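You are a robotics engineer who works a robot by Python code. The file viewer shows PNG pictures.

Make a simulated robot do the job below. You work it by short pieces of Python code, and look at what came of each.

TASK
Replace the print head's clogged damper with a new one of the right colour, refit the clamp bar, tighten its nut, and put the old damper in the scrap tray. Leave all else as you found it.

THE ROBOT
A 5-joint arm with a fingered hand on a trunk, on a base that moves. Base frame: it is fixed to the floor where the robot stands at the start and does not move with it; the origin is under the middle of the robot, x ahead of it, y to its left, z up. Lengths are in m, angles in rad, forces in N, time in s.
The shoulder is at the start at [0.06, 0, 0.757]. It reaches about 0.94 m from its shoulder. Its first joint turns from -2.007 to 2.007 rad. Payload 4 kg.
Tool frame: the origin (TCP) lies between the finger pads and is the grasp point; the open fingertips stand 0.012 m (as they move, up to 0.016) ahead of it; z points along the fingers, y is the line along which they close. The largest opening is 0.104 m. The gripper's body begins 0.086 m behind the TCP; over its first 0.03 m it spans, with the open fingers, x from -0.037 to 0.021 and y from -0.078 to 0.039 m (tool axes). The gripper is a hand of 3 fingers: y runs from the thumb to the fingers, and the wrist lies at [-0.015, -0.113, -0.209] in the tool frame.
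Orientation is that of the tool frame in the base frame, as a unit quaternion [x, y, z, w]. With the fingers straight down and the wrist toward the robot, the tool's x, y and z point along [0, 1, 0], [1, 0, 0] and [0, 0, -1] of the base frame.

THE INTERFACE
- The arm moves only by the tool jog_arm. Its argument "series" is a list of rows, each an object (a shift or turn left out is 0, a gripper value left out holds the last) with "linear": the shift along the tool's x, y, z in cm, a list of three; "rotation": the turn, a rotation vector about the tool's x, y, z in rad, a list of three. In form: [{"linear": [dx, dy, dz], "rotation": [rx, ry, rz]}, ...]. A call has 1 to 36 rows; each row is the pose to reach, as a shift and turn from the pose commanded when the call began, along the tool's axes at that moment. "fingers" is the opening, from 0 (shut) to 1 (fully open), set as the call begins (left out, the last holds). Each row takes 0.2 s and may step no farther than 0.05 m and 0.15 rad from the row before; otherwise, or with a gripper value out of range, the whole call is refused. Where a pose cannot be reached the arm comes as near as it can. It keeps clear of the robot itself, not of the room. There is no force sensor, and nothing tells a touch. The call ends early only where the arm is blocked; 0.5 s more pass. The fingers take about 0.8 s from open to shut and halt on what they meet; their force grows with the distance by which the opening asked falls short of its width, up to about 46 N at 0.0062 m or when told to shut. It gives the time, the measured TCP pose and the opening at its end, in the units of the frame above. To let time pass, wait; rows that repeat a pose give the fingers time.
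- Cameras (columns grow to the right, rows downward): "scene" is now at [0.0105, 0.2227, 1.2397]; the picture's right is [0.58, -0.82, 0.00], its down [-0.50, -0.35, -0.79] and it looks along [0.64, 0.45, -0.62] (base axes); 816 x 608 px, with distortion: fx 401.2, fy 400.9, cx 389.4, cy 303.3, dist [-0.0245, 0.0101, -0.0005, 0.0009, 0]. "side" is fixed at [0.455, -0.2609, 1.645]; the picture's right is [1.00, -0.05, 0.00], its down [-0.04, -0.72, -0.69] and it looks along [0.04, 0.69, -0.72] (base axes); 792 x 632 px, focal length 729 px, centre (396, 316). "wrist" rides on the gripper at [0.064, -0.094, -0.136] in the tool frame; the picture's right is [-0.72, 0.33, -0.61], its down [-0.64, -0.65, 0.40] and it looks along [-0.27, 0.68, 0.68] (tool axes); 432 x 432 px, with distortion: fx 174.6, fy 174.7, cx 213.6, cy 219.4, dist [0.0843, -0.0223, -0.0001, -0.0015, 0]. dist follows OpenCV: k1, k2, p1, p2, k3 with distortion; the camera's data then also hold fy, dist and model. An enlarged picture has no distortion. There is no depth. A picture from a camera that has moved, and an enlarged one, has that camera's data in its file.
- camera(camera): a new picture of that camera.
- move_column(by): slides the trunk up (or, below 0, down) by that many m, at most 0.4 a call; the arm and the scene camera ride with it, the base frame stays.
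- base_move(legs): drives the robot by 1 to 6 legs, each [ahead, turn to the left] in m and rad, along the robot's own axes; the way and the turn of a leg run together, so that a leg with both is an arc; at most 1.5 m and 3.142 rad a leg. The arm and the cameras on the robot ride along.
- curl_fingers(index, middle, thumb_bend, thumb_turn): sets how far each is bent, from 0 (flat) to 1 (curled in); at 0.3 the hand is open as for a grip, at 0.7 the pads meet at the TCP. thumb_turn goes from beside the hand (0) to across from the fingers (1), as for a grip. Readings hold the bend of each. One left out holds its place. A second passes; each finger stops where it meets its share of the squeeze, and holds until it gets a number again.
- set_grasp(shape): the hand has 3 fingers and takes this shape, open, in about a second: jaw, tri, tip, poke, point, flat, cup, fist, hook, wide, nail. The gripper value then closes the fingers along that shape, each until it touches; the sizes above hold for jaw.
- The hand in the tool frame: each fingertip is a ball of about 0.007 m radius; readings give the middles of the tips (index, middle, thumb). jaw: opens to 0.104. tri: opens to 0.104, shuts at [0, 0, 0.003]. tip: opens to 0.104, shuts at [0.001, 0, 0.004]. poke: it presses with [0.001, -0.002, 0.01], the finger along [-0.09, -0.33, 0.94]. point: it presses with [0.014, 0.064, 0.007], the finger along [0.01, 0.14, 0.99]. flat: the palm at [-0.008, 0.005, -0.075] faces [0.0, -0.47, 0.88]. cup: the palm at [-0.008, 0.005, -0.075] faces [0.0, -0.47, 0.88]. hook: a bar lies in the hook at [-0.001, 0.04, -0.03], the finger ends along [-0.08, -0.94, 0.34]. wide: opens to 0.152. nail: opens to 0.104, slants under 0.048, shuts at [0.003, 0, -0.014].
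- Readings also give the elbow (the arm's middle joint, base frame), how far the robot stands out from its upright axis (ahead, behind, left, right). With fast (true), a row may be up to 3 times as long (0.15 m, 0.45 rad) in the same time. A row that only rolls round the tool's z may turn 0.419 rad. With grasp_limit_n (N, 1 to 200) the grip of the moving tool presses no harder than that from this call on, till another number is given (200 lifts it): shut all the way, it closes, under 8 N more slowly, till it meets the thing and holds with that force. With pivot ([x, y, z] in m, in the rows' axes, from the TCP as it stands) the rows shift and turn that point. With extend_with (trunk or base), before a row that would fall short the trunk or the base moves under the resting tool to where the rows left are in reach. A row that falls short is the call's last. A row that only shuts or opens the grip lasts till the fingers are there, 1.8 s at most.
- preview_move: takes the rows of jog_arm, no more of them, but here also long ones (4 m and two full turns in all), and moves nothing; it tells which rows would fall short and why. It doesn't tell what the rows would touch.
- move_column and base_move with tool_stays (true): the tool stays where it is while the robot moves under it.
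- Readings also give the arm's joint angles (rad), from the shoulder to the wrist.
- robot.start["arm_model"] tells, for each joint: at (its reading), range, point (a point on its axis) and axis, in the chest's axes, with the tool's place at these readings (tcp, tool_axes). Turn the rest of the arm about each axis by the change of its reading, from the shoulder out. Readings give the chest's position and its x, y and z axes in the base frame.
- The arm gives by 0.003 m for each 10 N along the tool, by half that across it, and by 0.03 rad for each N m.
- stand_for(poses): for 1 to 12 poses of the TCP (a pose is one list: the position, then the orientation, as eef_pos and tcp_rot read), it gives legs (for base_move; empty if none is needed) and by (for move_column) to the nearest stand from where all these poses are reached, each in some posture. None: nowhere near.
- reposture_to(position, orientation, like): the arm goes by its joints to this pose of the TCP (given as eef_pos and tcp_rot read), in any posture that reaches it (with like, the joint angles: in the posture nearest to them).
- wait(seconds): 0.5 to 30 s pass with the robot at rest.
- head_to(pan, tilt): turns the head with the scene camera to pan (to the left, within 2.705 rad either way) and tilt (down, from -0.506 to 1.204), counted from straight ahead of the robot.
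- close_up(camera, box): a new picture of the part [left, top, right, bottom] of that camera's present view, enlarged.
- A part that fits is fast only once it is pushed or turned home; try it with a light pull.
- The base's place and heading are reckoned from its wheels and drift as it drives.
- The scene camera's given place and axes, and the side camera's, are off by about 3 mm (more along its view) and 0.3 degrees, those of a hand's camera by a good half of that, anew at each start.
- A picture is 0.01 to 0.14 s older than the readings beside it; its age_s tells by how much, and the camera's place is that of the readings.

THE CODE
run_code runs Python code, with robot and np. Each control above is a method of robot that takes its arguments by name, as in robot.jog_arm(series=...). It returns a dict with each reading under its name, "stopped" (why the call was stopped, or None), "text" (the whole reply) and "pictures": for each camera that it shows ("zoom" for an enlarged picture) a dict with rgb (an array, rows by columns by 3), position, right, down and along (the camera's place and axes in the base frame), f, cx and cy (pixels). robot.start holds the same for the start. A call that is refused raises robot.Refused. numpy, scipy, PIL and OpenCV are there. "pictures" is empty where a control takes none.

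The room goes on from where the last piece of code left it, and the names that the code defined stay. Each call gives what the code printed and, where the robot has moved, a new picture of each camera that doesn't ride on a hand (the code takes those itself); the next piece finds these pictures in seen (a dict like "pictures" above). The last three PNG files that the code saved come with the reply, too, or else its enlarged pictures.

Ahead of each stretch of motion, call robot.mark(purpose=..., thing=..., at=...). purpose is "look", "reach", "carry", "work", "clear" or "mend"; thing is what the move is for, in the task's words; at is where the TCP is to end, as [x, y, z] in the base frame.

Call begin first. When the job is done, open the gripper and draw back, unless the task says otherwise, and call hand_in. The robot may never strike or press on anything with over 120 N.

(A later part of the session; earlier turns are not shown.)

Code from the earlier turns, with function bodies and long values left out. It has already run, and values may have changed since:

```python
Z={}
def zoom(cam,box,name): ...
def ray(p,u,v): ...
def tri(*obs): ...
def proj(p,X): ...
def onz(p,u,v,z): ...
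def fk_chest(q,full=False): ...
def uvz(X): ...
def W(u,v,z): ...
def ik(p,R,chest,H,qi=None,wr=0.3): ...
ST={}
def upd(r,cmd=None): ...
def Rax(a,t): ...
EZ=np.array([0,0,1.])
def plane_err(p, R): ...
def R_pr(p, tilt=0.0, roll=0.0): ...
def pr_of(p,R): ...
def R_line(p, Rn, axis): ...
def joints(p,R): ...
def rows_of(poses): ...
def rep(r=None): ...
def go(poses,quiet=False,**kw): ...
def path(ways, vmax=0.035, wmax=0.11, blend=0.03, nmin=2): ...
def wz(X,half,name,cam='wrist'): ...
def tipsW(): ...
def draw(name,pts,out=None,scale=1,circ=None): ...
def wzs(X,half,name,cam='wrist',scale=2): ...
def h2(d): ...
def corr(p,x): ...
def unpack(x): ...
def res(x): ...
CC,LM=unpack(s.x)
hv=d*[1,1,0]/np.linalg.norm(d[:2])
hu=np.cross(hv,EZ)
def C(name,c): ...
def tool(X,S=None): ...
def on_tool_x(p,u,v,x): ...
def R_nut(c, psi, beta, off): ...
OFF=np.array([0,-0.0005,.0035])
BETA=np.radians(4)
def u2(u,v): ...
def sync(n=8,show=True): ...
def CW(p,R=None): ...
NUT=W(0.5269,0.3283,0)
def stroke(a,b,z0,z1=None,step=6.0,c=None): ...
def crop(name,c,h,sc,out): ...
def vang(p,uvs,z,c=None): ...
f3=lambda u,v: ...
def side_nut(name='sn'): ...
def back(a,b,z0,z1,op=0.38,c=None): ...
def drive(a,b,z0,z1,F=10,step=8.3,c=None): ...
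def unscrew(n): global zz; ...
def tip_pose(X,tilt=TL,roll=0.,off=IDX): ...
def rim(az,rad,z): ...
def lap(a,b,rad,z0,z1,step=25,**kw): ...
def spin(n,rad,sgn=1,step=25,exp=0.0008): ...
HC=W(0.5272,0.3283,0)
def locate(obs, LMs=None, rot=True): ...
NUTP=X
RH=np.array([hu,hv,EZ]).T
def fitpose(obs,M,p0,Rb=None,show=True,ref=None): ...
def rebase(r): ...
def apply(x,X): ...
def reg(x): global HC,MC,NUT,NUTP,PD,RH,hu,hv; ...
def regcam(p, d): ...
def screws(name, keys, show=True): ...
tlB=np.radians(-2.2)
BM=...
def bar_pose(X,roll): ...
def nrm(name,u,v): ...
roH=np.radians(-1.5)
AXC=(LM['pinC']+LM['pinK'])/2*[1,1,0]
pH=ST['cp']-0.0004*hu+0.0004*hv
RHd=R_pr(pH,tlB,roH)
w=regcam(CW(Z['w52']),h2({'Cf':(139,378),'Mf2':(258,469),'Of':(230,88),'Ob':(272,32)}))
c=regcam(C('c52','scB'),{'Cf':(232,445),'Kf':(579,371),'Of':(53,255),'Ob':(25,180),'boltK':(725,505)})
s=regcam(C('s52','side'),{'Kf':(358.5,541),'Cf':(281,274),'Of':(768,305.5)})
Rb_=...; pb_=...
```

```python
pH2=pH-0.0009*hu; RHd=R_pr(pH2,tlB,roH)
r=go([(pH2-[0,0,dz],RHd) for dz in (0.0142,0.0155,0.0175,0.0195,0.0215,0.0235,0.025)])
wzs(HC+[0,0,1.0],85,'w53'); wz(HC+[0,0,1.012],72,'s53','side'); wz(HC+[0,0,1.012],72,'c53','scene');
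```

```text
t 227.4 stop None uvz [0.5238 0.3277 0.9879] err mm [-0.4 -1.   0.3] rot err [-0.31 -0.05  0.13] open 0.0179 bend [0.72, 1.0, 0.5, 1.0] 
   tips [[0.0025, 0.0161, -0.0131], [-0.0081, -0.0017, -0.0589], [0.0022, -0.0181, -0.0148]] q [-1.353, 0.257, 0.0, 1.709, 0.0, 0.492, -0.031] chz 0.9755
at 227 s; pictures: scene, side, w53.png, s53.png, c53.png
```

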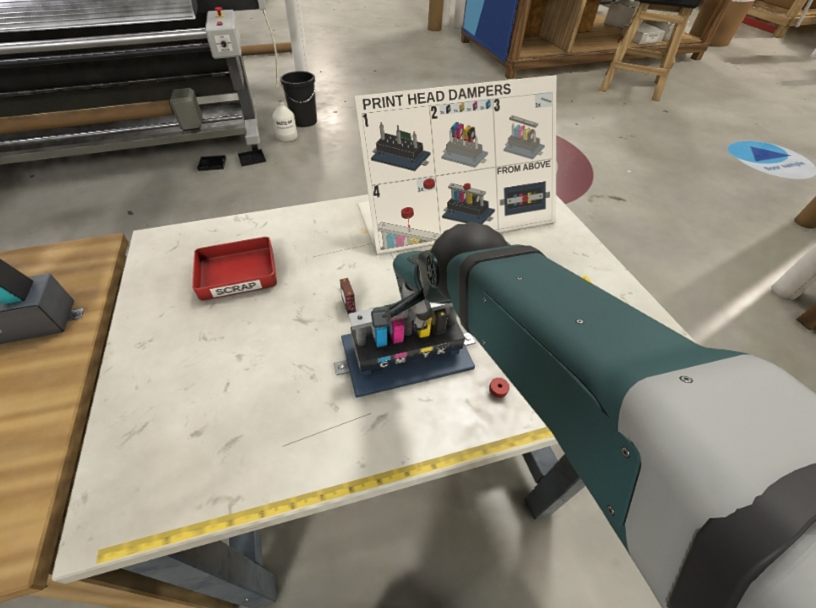

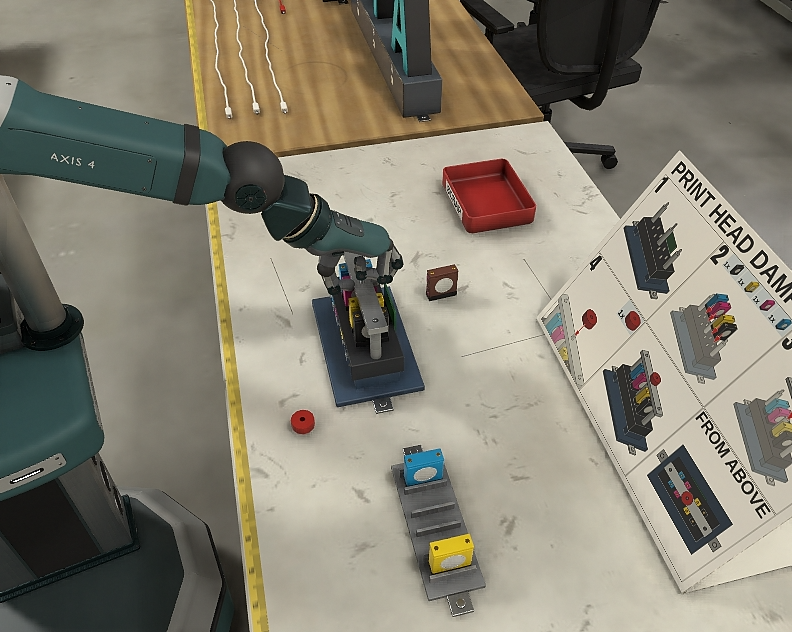

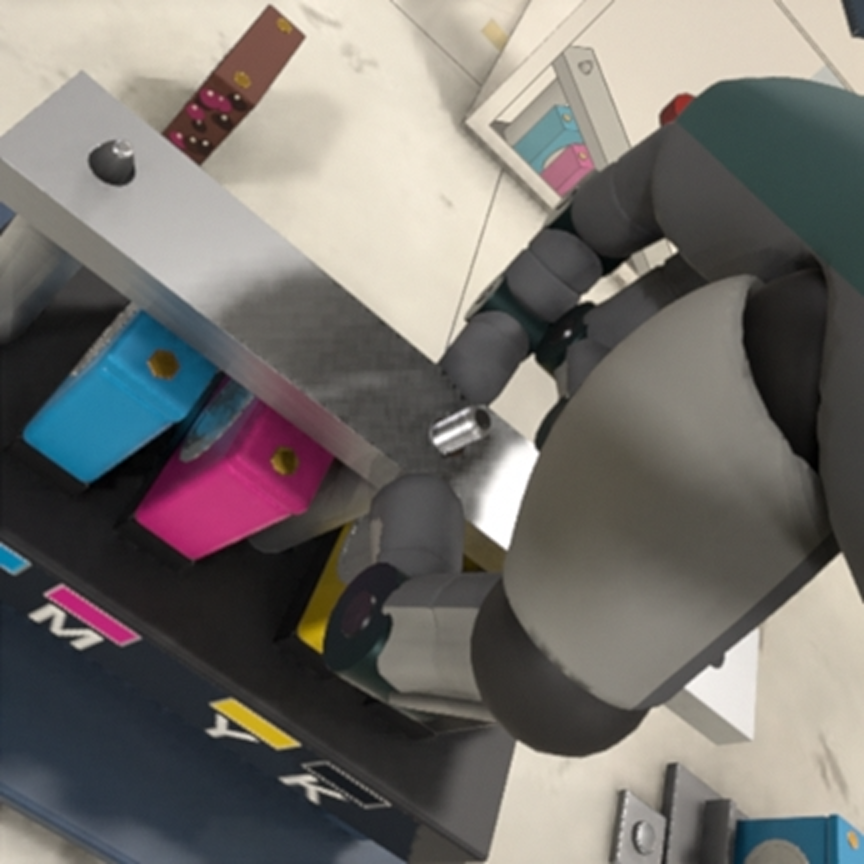

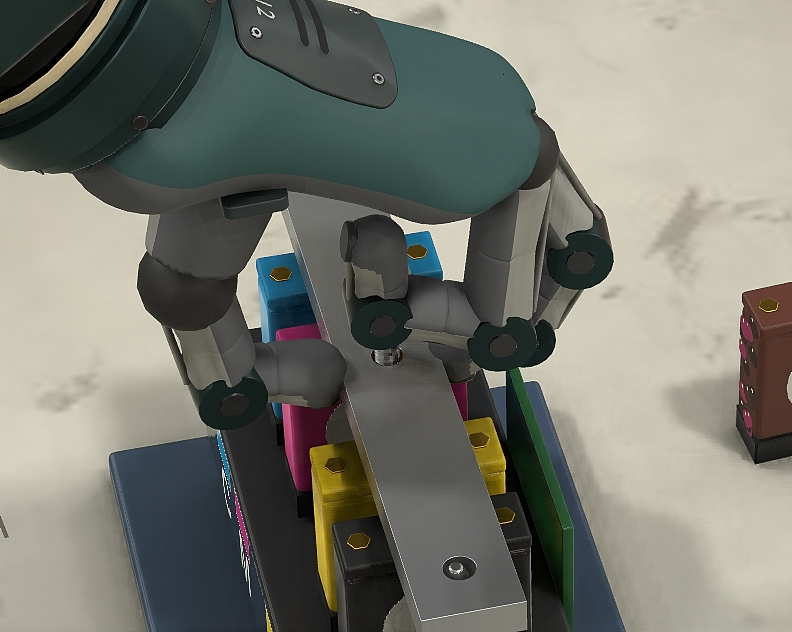

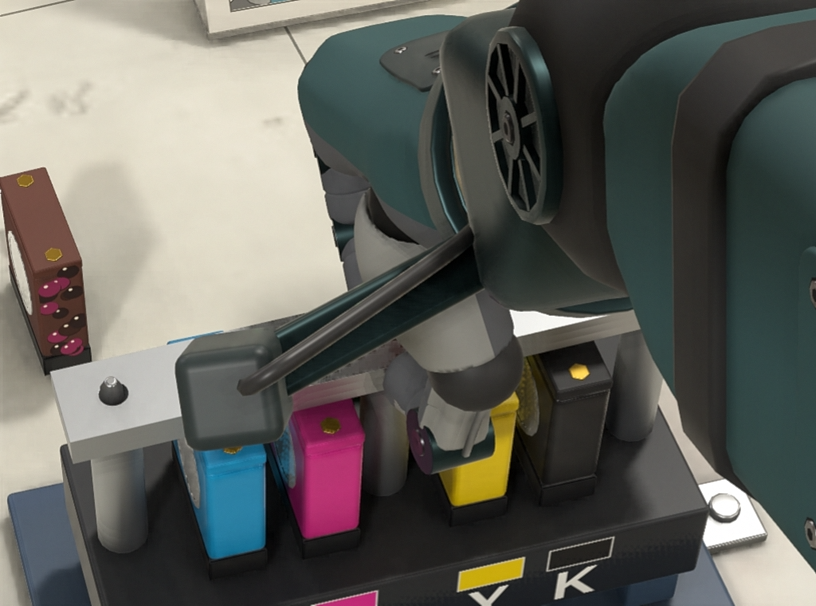

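```python
r=go([(pH2-[0,0,dz],RHd) for dz in (0.0265,0.0275)],quiet=True)
robot.mark(purpose='clear',thing='clamp bar',at=(pH2+[0,0,0.03]).tolist())
r=go([(pH2-[0,0,0.0275],RHd)]*2+[(pH2+[0,0,dz],RHd) for dz in (-0.024,-0.012,0.008,0.03)],fingers=0.36,grasp_limit_n=9)
wzs(HC+[0,0,1.0],70,'w54'); zoom('side',[296,232,436,344],'s54'); wz(HC+[0,0,1.0],72,'c54','scene');
```

```text
t 230.4 stop None uvz [0.5247 0.3282 1.042 ] err mm [ 0.5 -0.5 -0.6] rot err [-0.31 -0.05  0.13] open 0.0374 bend [0.66, 0.93, 0.45, 1.0] 
   tips [[0.0011, 0.0253, -0.0137], [-0.0084, -0.0044, -0.0468], [0.0008, -0.0268, -0.0152]] q [-1.353, 0.223, 0.0, 1.595, 0.0, 0.641, -0.031] chz 0.9755
at 230 s; pictures: scene, side, w54.png, s54.png, c54.png
```

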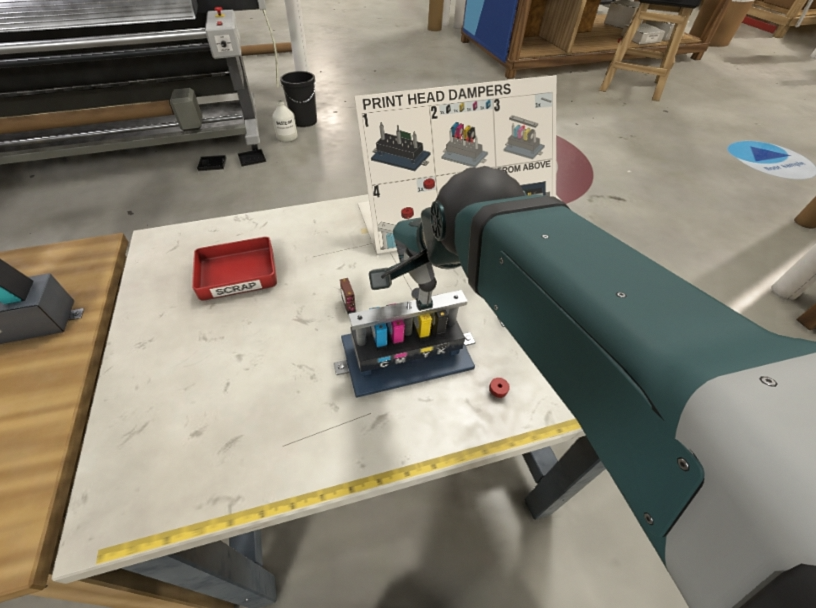

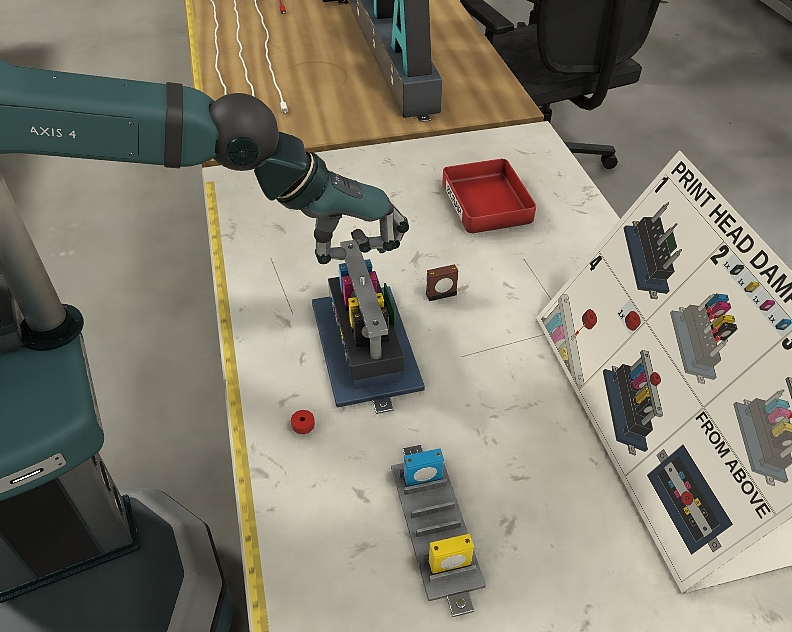

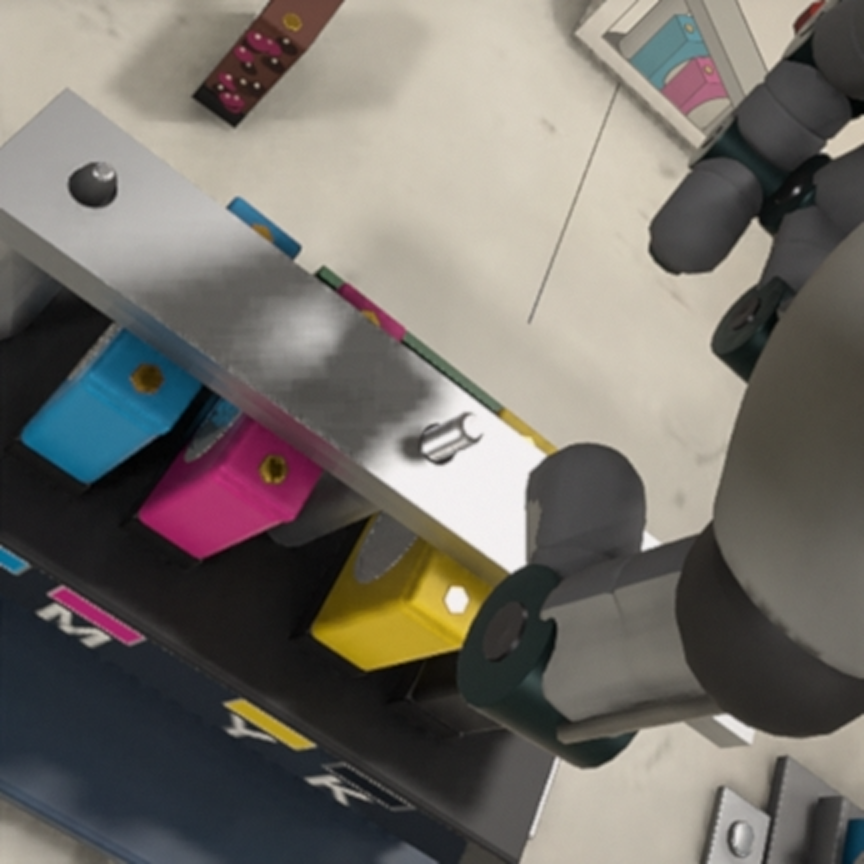

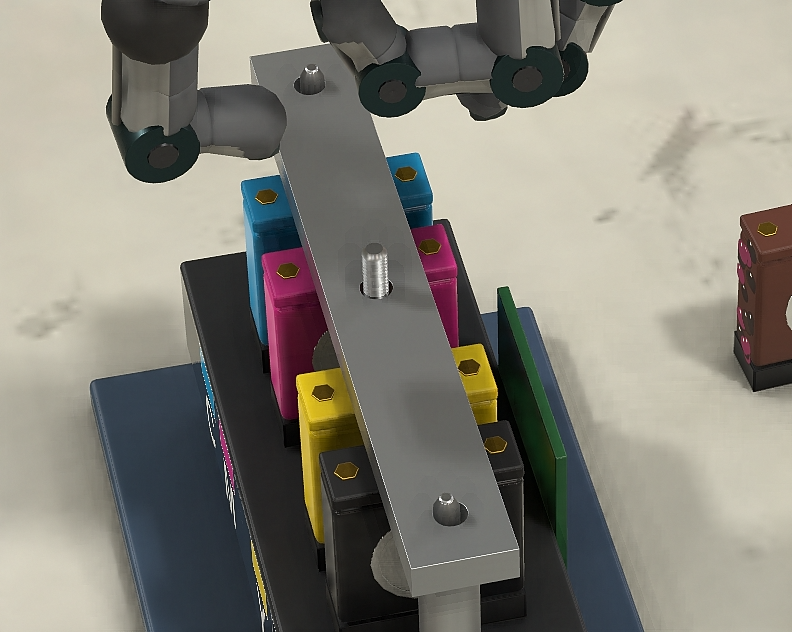

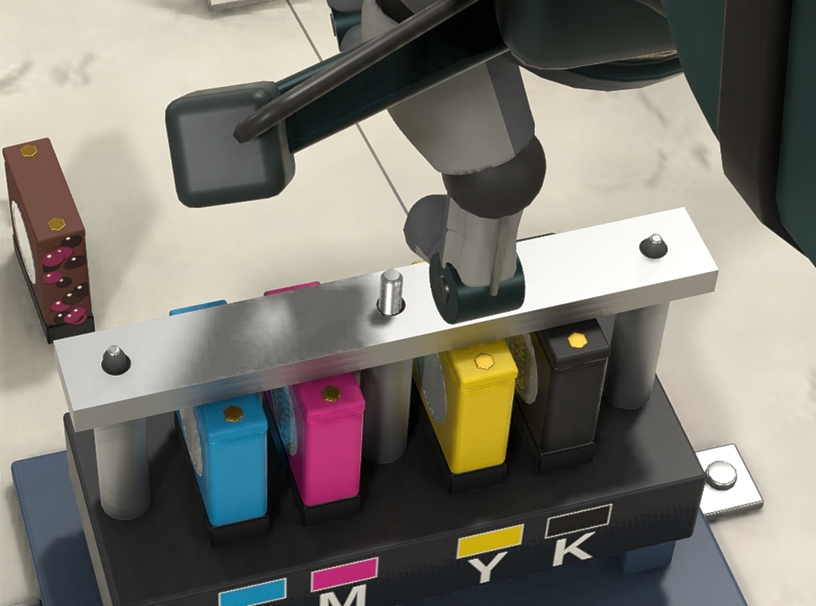

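```python
print(ST); print(NUTP, uvz(NUTP)); print(OFF,BETA)
r=robot.camera(camera='side'); 
from PIL import Image
Image.fromarray(r['pictures']['side']['rgb']).save('side_now.png')
r=robot.camera(camera='scene'); Image.fromarray(r['pictures']['scene']['rgb']).save('scene_now.png')
r=robot.camera(camera='wrist'); Image.fromarray(r['pictures']['wrist']['rgb']).save('wrist_now.png')
```

```text
{'r': {'stopped': None, 'text': "time_s: 230.4\neef_pos: [0.4532, 0.4215, 1.042]\ntcp_rot: [0.641, 0.767, 0.008, 0.021]\nopening: 0.0374\nshape: nail\nbend: [0.66, 0.93, 0.45, 1.0]\nfingertips: [[0.0011, 0.0253, -0.0137], [-0.0084, -0.0044, -0.0468], [0.0008, -0.0268, -0.0152]]\njoint angles: [-1.353, 0.223, 0.0, 1.595, 0.0, 0.641, -0.031]\nelbow: [-0.0165, 0.3337, 1.2983]\njoints allow a turn about the tool's z of: [0.0, 0.0]\ntrunk travel left (down, up): [-0.489, 0.501]\nrobot x, y, heading: [-0.1432, 0.3744, -1.201]\nstands out: [0.286, 0.286, 0.64, 0.326]\nchest position: [-0.1445, 0.3732, 0.9755]\nchest axes: [[0.3646, -0.9312, 0.0], [0.9312, 0.3646, -0.0004], [0.0004, 0.0001, 1.0]]\nhead pan, tilt: [1.119, 0.848]", 'time_s': 230.4, 'eef_pos': [0.4532, 0.4215, 1.042], 'tcp_rot': [0.641, 0.767, 0.008, 0.021], 'opening': 0.0374, 'shape': 'nail', 'bend': [0.66, 0.93, 0.45, 1.0], 'fingertips': [[0.0011, 0.0253, -0.0137], [-0.0084, -0.0044, -0.0468], [0.0008, -0.0268, -0.0152]], 'joint angles': [-1.353, 0.223, 0.0, 1.595, 0.0, 0.641, -0.031], 'elbow': [-0.0165, 0.3337, 1.2983], "joints allow a turn about the tool's z of": [0.0, 0.0], 'trunk travel left (down, up)': [-0.489, 0.501], 'robot x, y, heading': [-0.1432, 0.3744, -1.201], 'stands out': [0.286, 0.286, 0.64, 0.326], 'chest position': [-0.1445, 0.3732, 0.9755], 'chest axes': [[0.3646, -0.9312, 0.0], [0.9312, 0.3646, -0.0004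], [0.0004, 0.0001, 1.0]], 'head pan, tilt': [1.119, 0.848], 'pictures': {}}, 'p': array([0.4532, 0.4215, 1.042 ]), 'R': array([[-0.1771,  0.9833,  0.0425],
       [ 0.9839,  0.1778, -0.0147],
       [-0.022 ,  0.0392, -0.999 ]]), 'ch': array([-0.1445,  0.3732,  0.9755]), 'ax': array([[ 0.3646, -0.9312,  0.    ],
       [ 0.9312,  0.3646, -0.0004],
       [ 0.0004,  0.0001,  1.    ]]), 'sh': array([-0.1226,  0.3173,  0.9755]), 'cp': array([0.4526, 0.4219, 1.0426]), 'cR': array([[-0.1749,  0.9837,  0.0405],
       [ 0.9844,  0.1755, -0.0096],
       [-0.0165,  0.0382, -0.9991]])}
[0.3701 0.2884 0.8989] [0.418  0.2132 0.8989]
[ 0.     -0.0005  0.0035] 0.06981317007977318
at 230 s; pictures: side_now.png, scene_now.png, wrist_now.png
```

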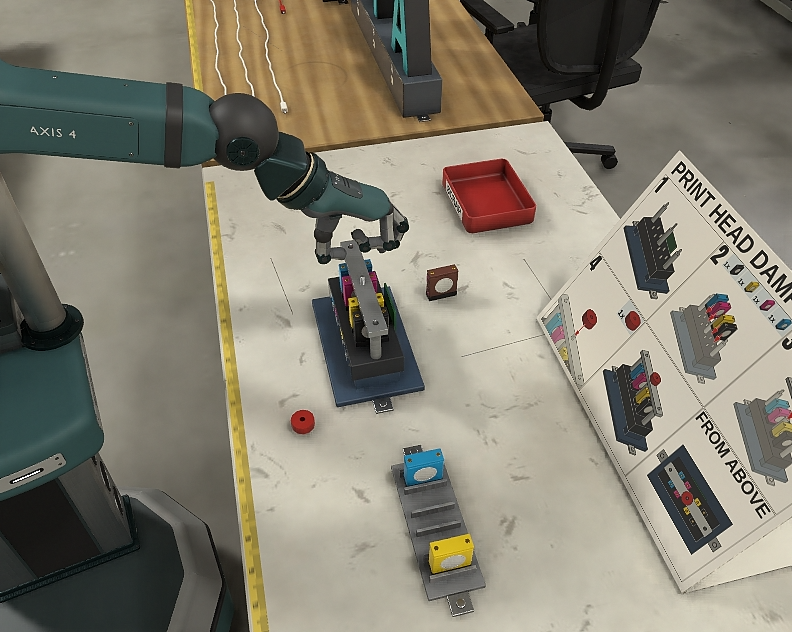

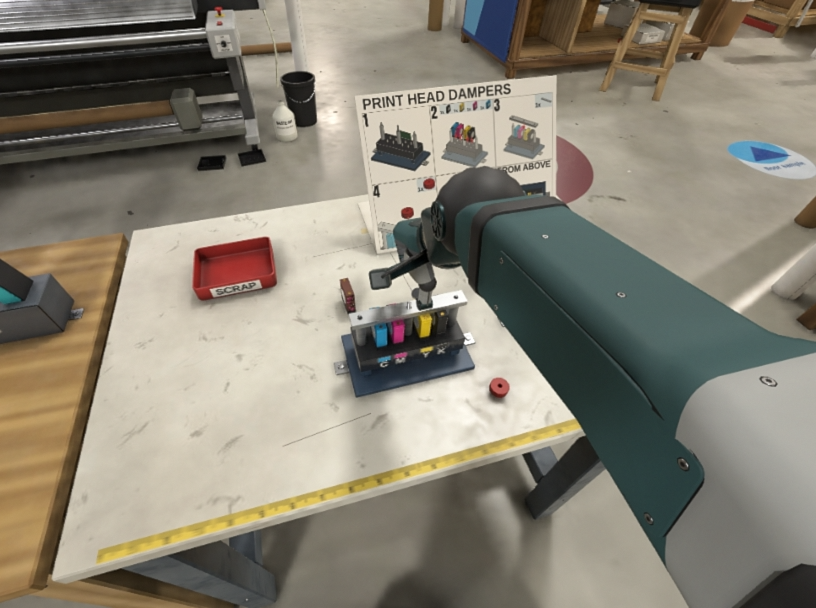

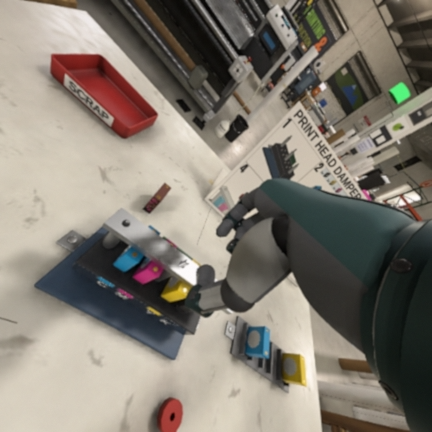

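```python
print({k:uvz(v) for k,v in LM.items()})
a=wz(NUTP,66,'n_side','side'); b=wz(NUTP,68,'n_scene','scene')
print(proj(C('n_side','side'),NUTP), proj(C('n_scene','scB'),NUTP))
print(list(Z.keys()))
```

```text
{'Cb': array([0.5404, 0.3779, 0.992 ]), 'Cf': array([0.5065, 0.3782, 0.9919]), 'Kb': array([0.5401, 0.2847, 0.992 ]), 'Kf': array([0.5063, 0.2847, 0.992 ]), 'Mb': array([0.5403, 0.3521, 0.9919]), 'Mf': array([0.5065, 0.3523, 0.9919]), 'Yb': array([0.5402, 0.3107, 0.9919]), 'Yf': array([0.5064, 0.3105, 0.992 ]), 'barCb': array([0.5355, 0.4183, 1.0012]), 'barCf': array([0.5119, 0.4185, 1.0012]), 'barKb': array([0.5349, 0.2447, 1.0012]), 'barKf': array([0.5114, 0.2443, 1.0013]), 'baseCf': array([0.465 , 0.4298, 0.8914]), 'baseKb': array([0.5822, 0.2332, 0.8914]), 'baseKf': array([0.4643, 0.2335, 0.8914]), 'bodyCf': array([0.4895, 0.4151, 0.9415]), 'bodyKb': array([0.5571, 0.2478, 0.9415]), 'bodyKf': array([0.4892, 0.2482, 0.9415]), 'boltC': array([0.5236, 0.4425, 0.8889]), 'boltK': array([0.5231, 0.2204, 0.8889]), 'boltL': array([0.5428, 0.1403, 0.8889]), 'boltR': array([ 0.5423, -0.0521,  0.8889]), 'nut': array([0.5233, 0.3313, 1.0185]), 'pcbC': array([0.5599, 0.3606, 0.9663]), 'pcbK': array([0.5595, 0.302 , 0.9663]), 'pinC': array([0.5237, 0.4049, 1.0063]), 'pinK': array([0.5231, 0.2582, 1.0063]), 'scb': array([0.5593, 0.0983, 0.938 ]), 'scf': array([0.5255, 0.0984, 0.938 ]), 'smb': array([0.5593, 0.0437, 0.938 ]), 'smf': array([0.5256, 0.0439, 0.938 ]), 'syb': array([ 0.5591, -0.0107,  0.938 ]), 'syf': array([ 0.5254, -0.0106,  0.938 ]), 'ti': array([0.5382, 0.3467, 1.072 ]), 'tm': array([0.5376, 0.3299, 1.0718]), 'tt': array([0.4805, 0.3418, 1.0929]), 'stud': array([0.523 , 0.3316, 1.0127]), 'Of': array([0.6386, 0.4013, 0.9321]), 'Ob': array([0.6724, 0.4035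, 0.9323]), 'spf': array([0.5121, 0.352 , 0.9505]), 'spb': array([0.5341, 0.3519, 0.9505]), 'Mf2': array([0.5065, 0.3516, 0.9919])}
[380.8618 332.2056] [388.2959 308.2727]
['sc_head', 'sd_head', 'sc_sp', 'sd_sp', 'card2', 'card1', 'card4', 'card3', 'sc_tray', 'sd_tray', 'sc_nut', 'sd_hand', 'sd_rob', 'B_head', 'sd_ref1', 'B_sp', 'w1_full', 'w1', 's1_full', 's1', 'c1_full', 'c1', 'w1a_full', 'w1a', 'w1b_full', 'w1b', 's2_full', 's2', 'w2_full', 'w2', 'w3_full', 'w3', 's3_full', 's3', 'c3_full', 'c3', 'w4_full', 'w4', 'w5_full', 'w5', 'c5_full', 'c5', 's5_full', 's5', 'w6_full', 'w6', 's6_full', 's6', 'sn_full', 'sn', 'sn0_full', 'sn0', 'sn1_full', 'sn1', 'w7_full', 'w7', 'c7_full', 'c7', 'q90_full', 'q90', 'q180_full', 'q180', 'q270_full', 'q270', 'q360_full', 'q360', 'w8_full', 'w8', 'c8_full', 'c8', 'nut_rest_side', 'nut_rest_w', 'nut_rest_c', 'w9_full', 'w9', 'w10_full', 'w10', 's10_full', 's10', 'sd_scr', 'B_scr', 'w11_full', 'w11', 's11_full', 's11', 'w12_full', 'w12', 's12_full', 's12', 's12n_full', 's12n', 'w13_full', 'w13', 's13_full', 's13', 'w14_full', 'w14', 's14_full', 's14', 'c14_full', 'c14', 'w14b_full', 'w14b', 'w14c_full', 'w14c', 'w15_full', 'w15', 's15_full', 's15', 'c15_full', 'c15', 'w16_full', 'w16', 's16_full', 's16', 'c16_full', 'c16', 'w17_full', 'w17', 's17_full', 's17', 'c17_full', 'c17', 'M_ref_side_full', 'M_ref_side', 'M_ref_scene_full', 'M_ref_scene', 'w18_full', 'w18', 's18_full', 's18', 'c18_full', 'c18', 'w19_full', 'w19', 's20_full', 's20', 'w20_full', 'w20', 's21_full', 's21', 'w21_full', 'w21', 'w22_full', 'w22', 's22_full', 's22', 'w23_full', 'w23', 's23_full', 's23', 's24_full', 's24', 'w24_full', 'w24', 'c24_full', 'c24', 'w25_full', 'w25', 's25_full', 's25', 'c25_full', 'c25', 'w26_full', 'w26', 's26_full', 's26', 'w27_full', 'w27',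 's27_full', 's27', 'c27_full', 'c27', 'w28_full', 'w28', 's28_full', 's28', 'c28_full', 'c28', 'w29_full', 'w29', 's29_full', 's29', 'c29_full', 'c29', 'w30_full', 'w30', 's30_full', 's30', 'c30_full', 'c30', 'w31_full', 'w31', 's31_full', 's31', 'c31_full', 'c31', 'w32_full', 'w32', 's32_full', 's32', 'c32_full', 'c32', 's33_full', 's33', 's34_full', 's34', 's35_full', 's35', 'w36_full', 'w36', 's36_full', 's36', 's37_full', 's37', 's38_full', 's38', 's39_full', 's39', 'w40_full', 'w40', 's40_full', 's40', 'c40_full', 'c40', 's41_full', 's41', 's42_full', 's42', 'w42_full', 'w42', 'c42_full', 'c42', 'w43_full', 'w43', 's43_full', 's43', 'c43_full', 'c43', 's43b_full', 's43b', 'w44_full', 'w44', 's44_full', 's44', 'w45_full', 'w45', 's45_full', 's45', 'w46_full', 'w46', 's46_full', 's46', 'w47_full', 'w47', 's47_full', 's47', 'w48_full', 'w48', 's48_full', 's48', 'w49_full', 'w49', 's49_full', 's49', 'w50_full', 'w50', 's50_full', 's50', 'w50b_full', 'w50b', 'w51_full', 'w51', 's51_full', 's51', 'c51_full', 'c51', 'w52_full', 'w52', 's52_full', 's52', 'c52_full', 'c52', 'w53_full', 'w53', 's53_full', 's53', 'c53_full', 'c53', 'w54_full', 'w54', 's54', 'c54_full', 'c54', 'n_side_full', 'n_side', 'n_scene_full', 'n_scene']
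at 230 s; pictures: n_side.png, n_scene.png
```

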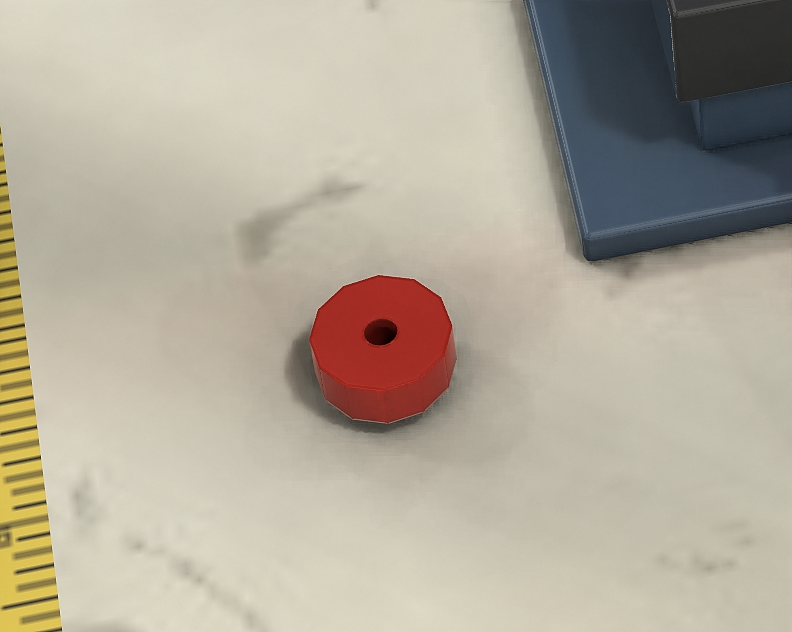

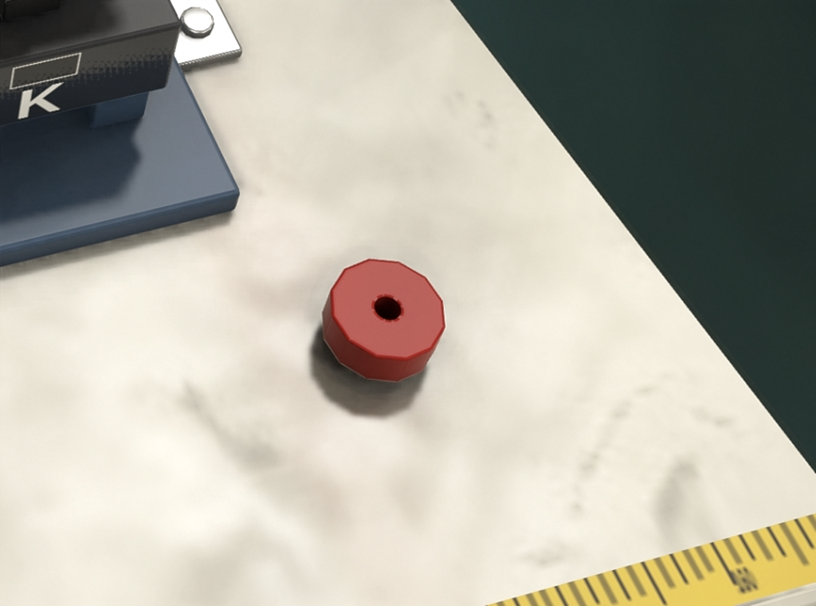

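```python
S=C('n_side','side'); B=C('n_scene','scB')
print(tri([(S,380.5,331.8),(B,387.7,307.8)]) if False else '')
print(uvz(onz(S,380.5,331.8,0.8989)),uvz(onz(B,387.7,307.8,0.8989)))
vang(S,[(380,275.5),(415,280),(442,297),(453,325),(345,286),(318,311),(310,340),(321,367),(348,385),(384,389),(420,379),(445,355)],0.8989)
d=uvz(NUTP-ST['sh']); print('radial az',np.degrees(np.arctan2(d[1],d[0])), np.hypot(d[0],d[1]))
R=R_pr(NUTP,np.radians(1),0); print(uvz(R[:,1]),uvz(R[:,2]),np.degrees(np.arctan2(uvz(R[:,1])[1],uvz(R[:,1])[0])))
```

```text
[0.418  0.2133 0.8989] [0.4182 0.2133 0.8989]
[0.4182 0.2132 0.8989] [22.6 22.7 23.3 23.  22.7 24.9 24.1 23.1 22.7 22.9 22.9 22.7] [14.7 14.6 14.9 14.8 14.8 14.8 14.9 14.8 14.6 14.6 14.9 14.8]
radial az -14.26048634355385 0.49359226872778555
[ 0.9611 -0.2757 -0.0175] [-0.0168  0.0048 -0.9998] -16.007444639856445
at 230 s; pictures: none, as the robot has not moved
```

```python
NUTP=W(0.4181,0.2132,0.8989)
gp=W(0.4181,0.2132,0.8950)
robot.mark(purpose='reach',thing='nut',at=gp.tolist())
r=robot.set_grasp(shape='tip'); upd(r); print(r['fingertips'],r['opening'])
ps=path([(W(0.445,0.245,1.035),np.radians(1),0),(W(0.4181,0.2132,0.965),np.radians(1),0),(W(0.4181,0.2132,0.918),np.radians(1),0)],vmax=0.035,blend=0.04)
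print(len(ps)); print(robot.preview_move(series=rows_of(ps))['text'][:300])
r=go(ps,fingers=0.44)
print([uvz(t) for t in tipsW()])
wzs(NUTP+[0,0,0.004],45,'w55'); wz(NUTP,66,'s55','side')
print(proj(CW(Z['w55']),NUTP))
```

```text
[[0.0002, 0.0586, 0.0022], [-0.0084, -0.0044, -0.0468], [0.0004, -0.0596, 0.0023]] 0.1016
9
every row is in reach
fingertips at the last pose, as now bent (base frame): [[0.428, 0.283, 0.915], [0.367, 0.279, 0.965], [0.312, 0.294, 0.917]]
t 233.5 stop None uvz [0.4173 0.2124 0.9167] err mm [-0.8 -0.8 -1.3] rot err [-0.01  0.14  0.16] open 0.0461 bend [0.52, 0.93, 0.52, 1.0] 
   tips [[-0.0005, 0.0299, 0.0044], [-0.0084, -0.0044, -0.0468], [0.0002, -0.0311, 0.0029]] q [-1.108, 0.115, 0.0, 2.089, 0.0, 0.309, -0.003] chz 0.9755
[array([0.4458, 0.2038, 0.9117]), array([0.4117, 0.2053, 0.9636]), array([0.3874, 0.2211, 0.9144])]
[206.3065 224.3024]
at 233 s; pictures: scene, side, w55.png, s55.png
```

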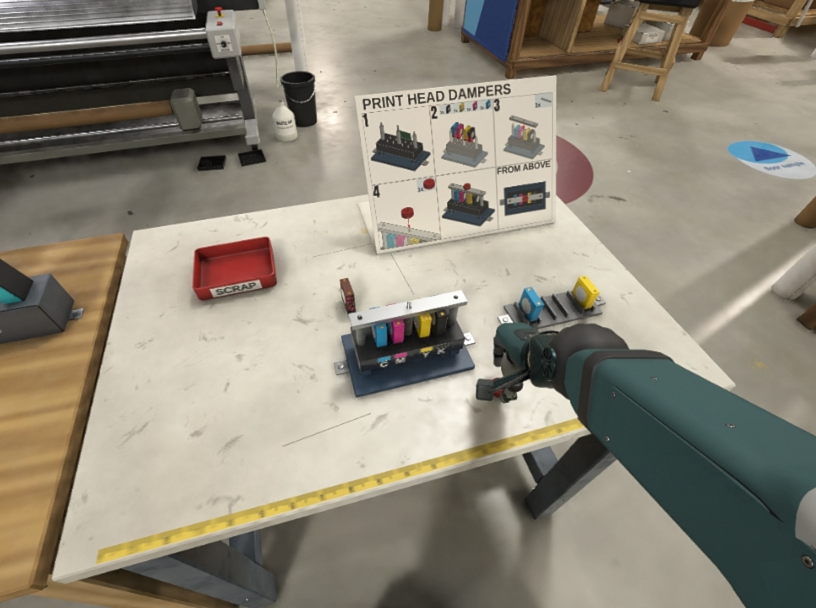

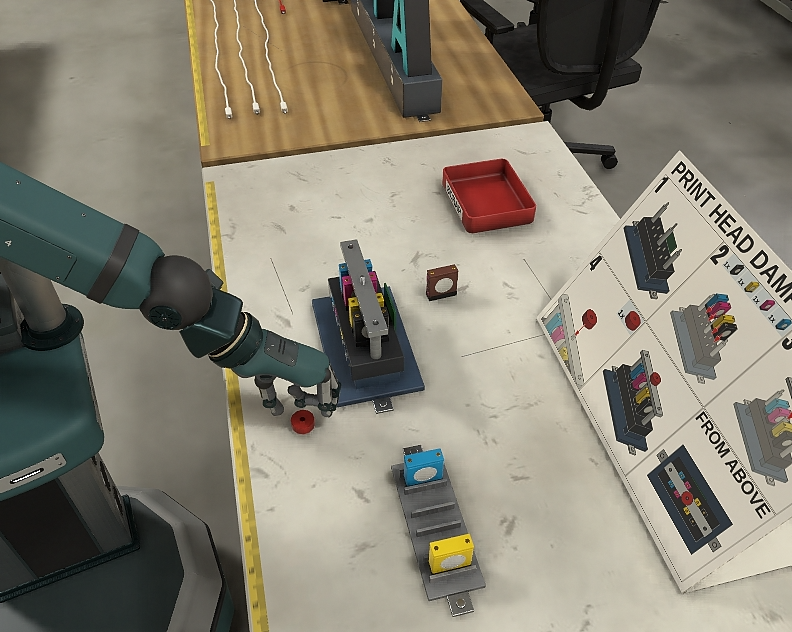

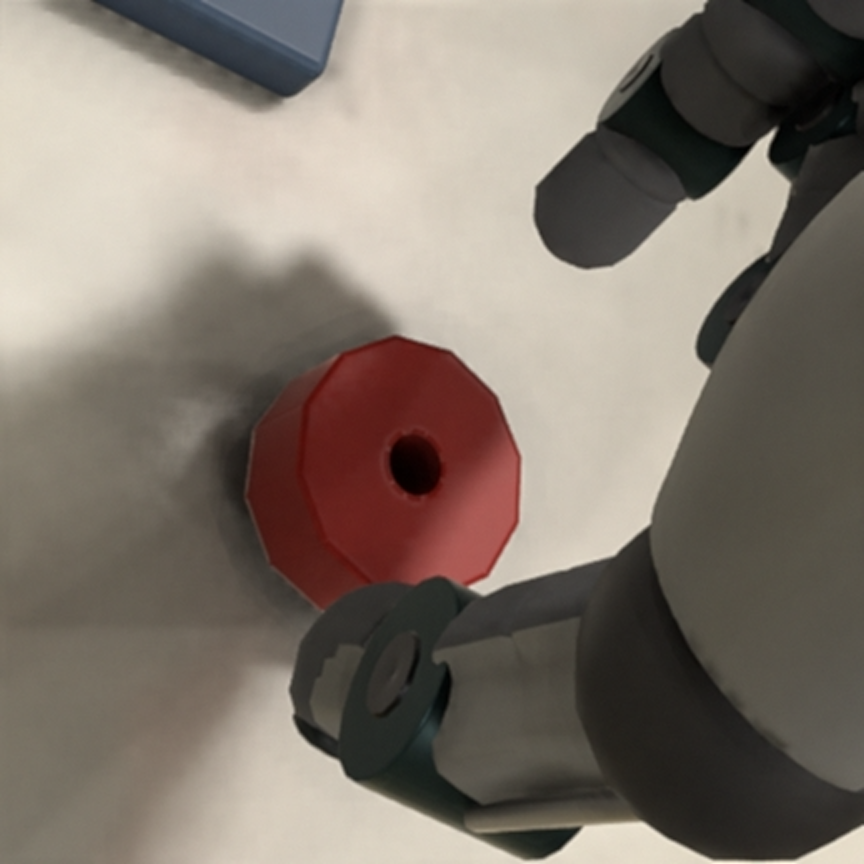

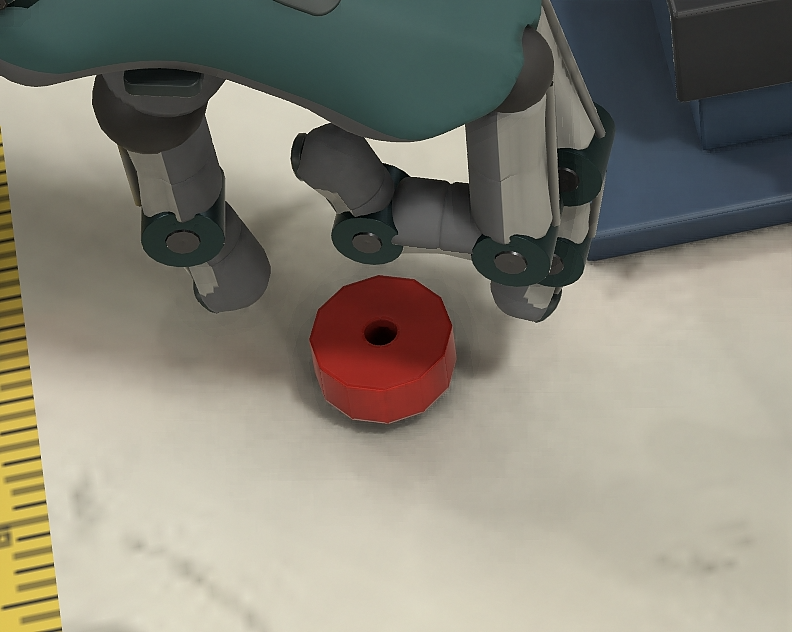

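```python
w=CW(Z['w55']); S=C('s55','side')
print(uvz(onz(w,*u2(414,464),0.8989)),uvz(onz(w,*u2(414,464),0.897)))
print(tri((w,*u2(414,464)),(S,380.5,331.8)), uvz(tri((w,*u2(414,464)),(S,380.5,331.8))[0]))
for t in tipsW(): print(proj(S,t), 2*proj(w,t))
pts=[(394,336),(450,350),(496,393),(521,455),(519,522),(487,575),(340,354),(307,403),(302,470),(326,538)]
for z in (0.895,0.897,0.899,0.901): vang(w,[u2(*p) for p in pts],z)
```

```text
[0.4165 0.2127 0.8989] [0.4174 0.2117 0.897 ]
(array([0.3695, 0.288 , 0.899 ]), [0.0007, 0.0007]) [0.4173 0.2129 0.899 ]
[516.4301 304.7935] [582.5624 227.6752]
[325.7757 173.9985] [893.5021 370.1882]
[220.9029 285.9739] [370.087  694.1118]
[0.4185 0.2103 0.895 ] [24.8 24.3 23.8 23.3 22.5 21.8 25.2 23.7 22.5 22.3] [14.8 14.8 14.9 14.9 15.  14.9 15.1 15.  14.8 14.8]
[0.4176 0.2114 0.897 ] [24.8 24.3 23.8 23.3 22.5 21.8 25.2 23.7 22.5 22.3] [14.6 14.6 14.7 14.7 14.8 14.7 14.9 14.8 14.6 14.6]
[0.4167 0.2125 0.899 ] [24.8 24.3 23.8 23.3 22.5 21.8 25.2 23.7 22.5 22.3] [14.4 14.4 14.5 14.5 14.6 14.5 14.7 14.6 14.4 14.4]
[0.4158 0.2136 0.901 ] [24.8 24.3 23.8 23.3 22.5 21.8 25.2 23.7 22.5 22.3] [14.2 14.2 14.3 14.3 14.4 14.3 14.5 14.4 14.2 14.2]
at 233 s; pictures: none, as the robot has not moved
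```

```python
g=W(0.4181,0.2126,0.8950)
r=go(path([(g,np.radians(1),0)],vmax=0.009))
r=go([(ST['cp'],ST['cR'])],fingers=0.0,grasp_limit_n=9)
print([uvz(t) for t in tipsW()])
wzs(NUTP+[0,0,-0.002],45,'w56'); wz(NUTP,66,'s56','side')
```

```text
t 234.7 stop None uvz [0.4179 0.2135 0.8949] err mm [-0.2  0.9 -0.1] rot err [-0.01  0.14  0.06] open 0.0464 bend [0.52, 0.93, 0.52, 1.0] 
   tips [[-0.0005, 0.0299, 0.0044], [-0.0084, -0.0044, -0.0468], [0.0002, -0.0311, 0.0029]] q [-1.108, 0.152, 0.0, 2.117, 0.0, 0.244, -0.003] chz 0.9755
t 236.4 stop None uvz [0.4179 0.2133 0.8948] err mm [-0.2  0.7 -0.2] rot err [-0.01  0.14  0.06] open 0.0271 bend [0.61, 0.96, 0.59, 1.0] 
   tips [[-0.0003, 0.0194, 0.0044], [-0.0092, -0.0045, -0.0526], [0.0002, -0.0201, 0.0019]] q [-1.108, 0.152, 0.0, 2.117, 0.0, 0.244, -0.003] chz 0.9755
[array([0.4364, 0.2077, 0.89  ]), array([0.412 , 0.2055, 0.9475]), array([0.3986, 0.2191, 0.8933])]
at 236 s; pictures: scene, side, w56.png, s56.png
```

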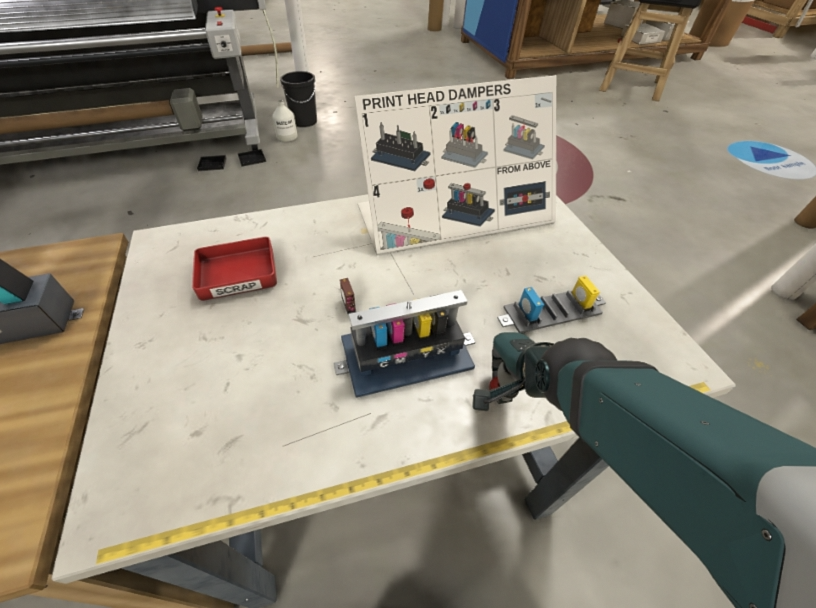

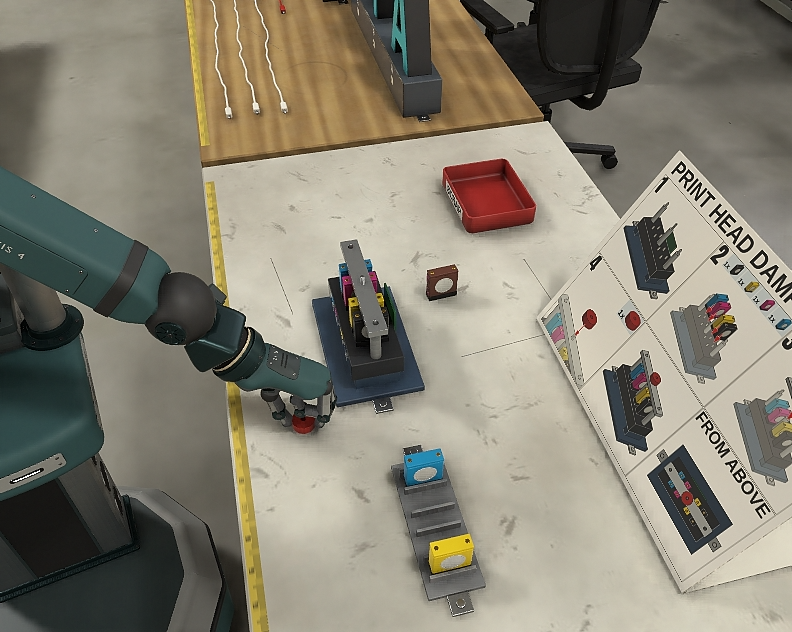

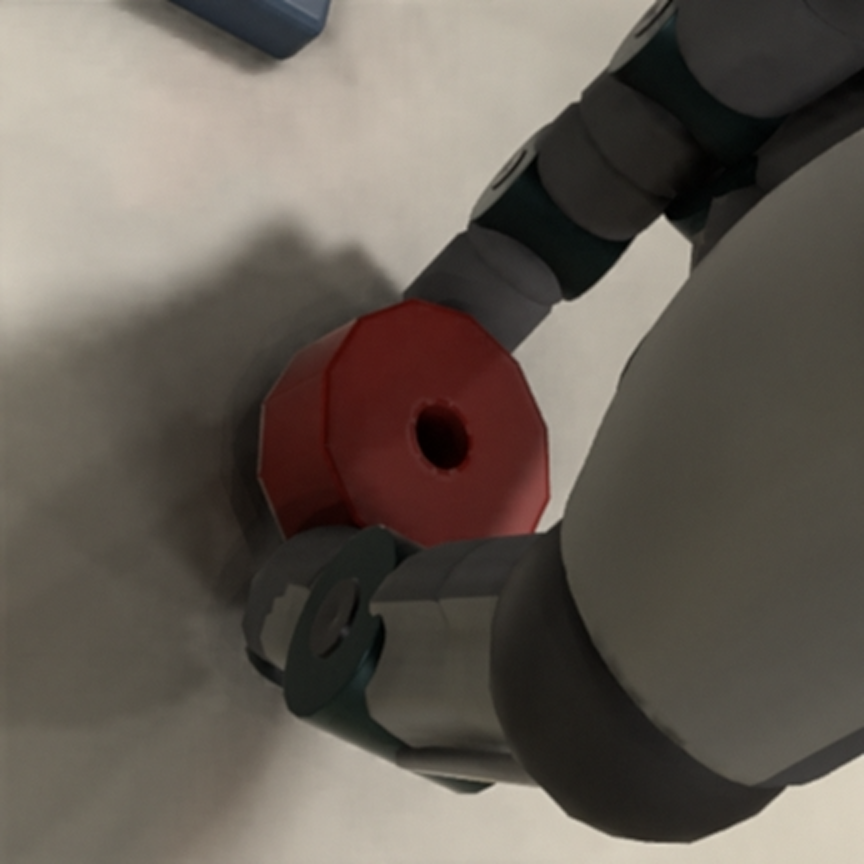

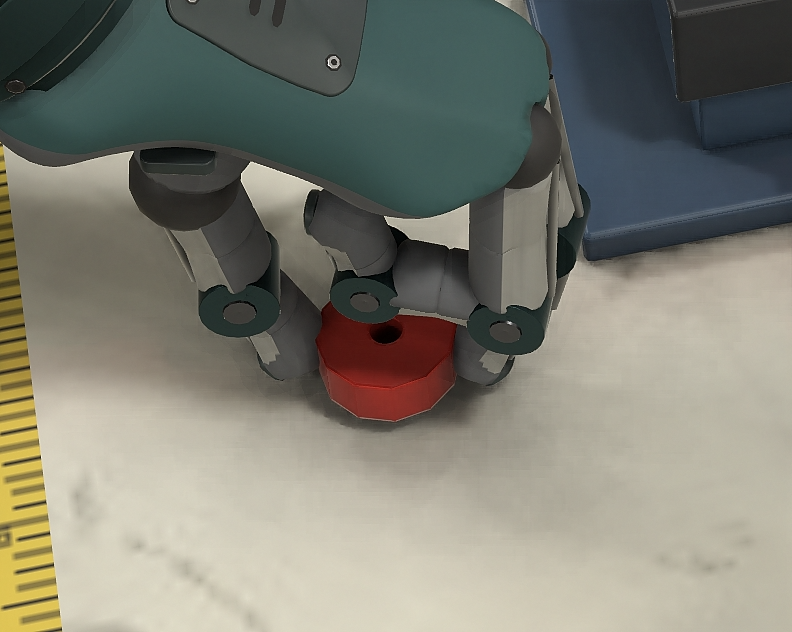

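```python
w=CW(Z['w56'])
pts=[(412,299),(467,314),(516,360),(546,426),(550,494),(356,321),(328,374),(329,445),(357,515)]
for z in (0.895,0.897,0.899): vang(w,[u2(*p) for p in pts],z)
for z in (0.895,0.897,0.899): print(z,(1000*tool(onz(w,*u2(442,437),z))).round(1))
NH=tool(onz(w,*u2(442,437),0.897)); NAX=ST['R'].T@EZ
tgt=NUT+[0,0,1.0365]
R=R_pr(tgt,np.radians(1),0); p=tgt-R@NH; print(uvz(p),uvz(NUT),uvz(AXC),uvz(LM['stud']))
robot.mark(purpose='carry',thing='nut',at=(p-[0,0,0.014]).tolist())
t1=np.radians(1)
ps=path([(W(0.4181,0.2126,0.965),t1,0),(W(0.455,0.265,1.05),t1,0),(p+[0,0,0.018],t1,0),(p,t1,0)],vmax=0.028,blend=0.035)
print(len(ps)); print(np.array([uvz(x[0]) for x in ps]))
```

```text
[0.4205 0.2113 0.895 ] [26.3 27.  25.9 24.3 24.7 28.5 26.6 25.6 24.8] [14.7 14.5 14.4 14.5 14.9 14.9 14.7 14.4 14.6]
[0.4194 0.2126 0.897 ] [26.3 27.  25.9 24.3 24.7 28.5 26.6 25.6 24.8] [14.5 14.3 14.2 14.3 14.7 14.7 14.5 14.2 14.4]
[0.4184 0.2139 0.899 ] [26.3 27.  25.9 24.3 24.7 28.5 26.6 25.6 24.8] [14.3 14.1 14.  14.1 14.5 14.5 14.3 14.  14.1]
0.895 [-1.4  2.7 -0.3]
0.897 [-0.4  1.3 -2.2]
0.899 [ 0.5 -0.1 -4.2]
[0.5214 0.3316 1.0343] [0.5228 0.3311 0.    ] [0.5234 0.3316 0.    ] [0.523  0.3316 1.0127]
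13
[[0.4181 0.2126 0.9019]
 [0.4181 0.2126 0.9201]
 [0.4188 0.2136 0.946 ]
 [0.4229 0.2194 0.9713]
 [0.4306 0.2304 0.9938]
 [0.4397 0.2433 1.0148]
 [0.45   0.2571 1.0346]
 [0.4649 0.2744 1.0473]
 [0.4829 0.293  1.051 ]
 [0.5015 0.3116 1.0515]
 [0.5165 0.3267 1.0493]
 [0.5214 0.3316 1.0397]
 [0.5214 0.3316 1.0343]]
at 236 s; pictures: none, as the robot has not moved
```

```python
r=go(ps)
wzs(NUT+[0,0,1.024],45,'w57'); wz(W(0.5269,0.3283,1.012),66,'s57','side'); wz(NUT+[0,0,1.015],68,'c57','scene')
```

```text
t 239.4 stop None uvz [0.5208 0.3322 1.0343] err mm [-0.6  0.6  0. ] rot err [-0.07  0.15  0.07] open 0.0272 bend [0.61, 1.0, 0.59, 1.0] 
   tips [[-0.0003, 0.0194, 0.0044], [-0.0092, -0.0034, -0.058], [0.0002, -0.0201, 0.0019]] q [-1.356, 0.248, 0.0, 1.566, 0.0, 0.702, -0.002] chz 0.9756
at 239 s; pictures: scene, side, w57.png, s57.png, c57.png
```

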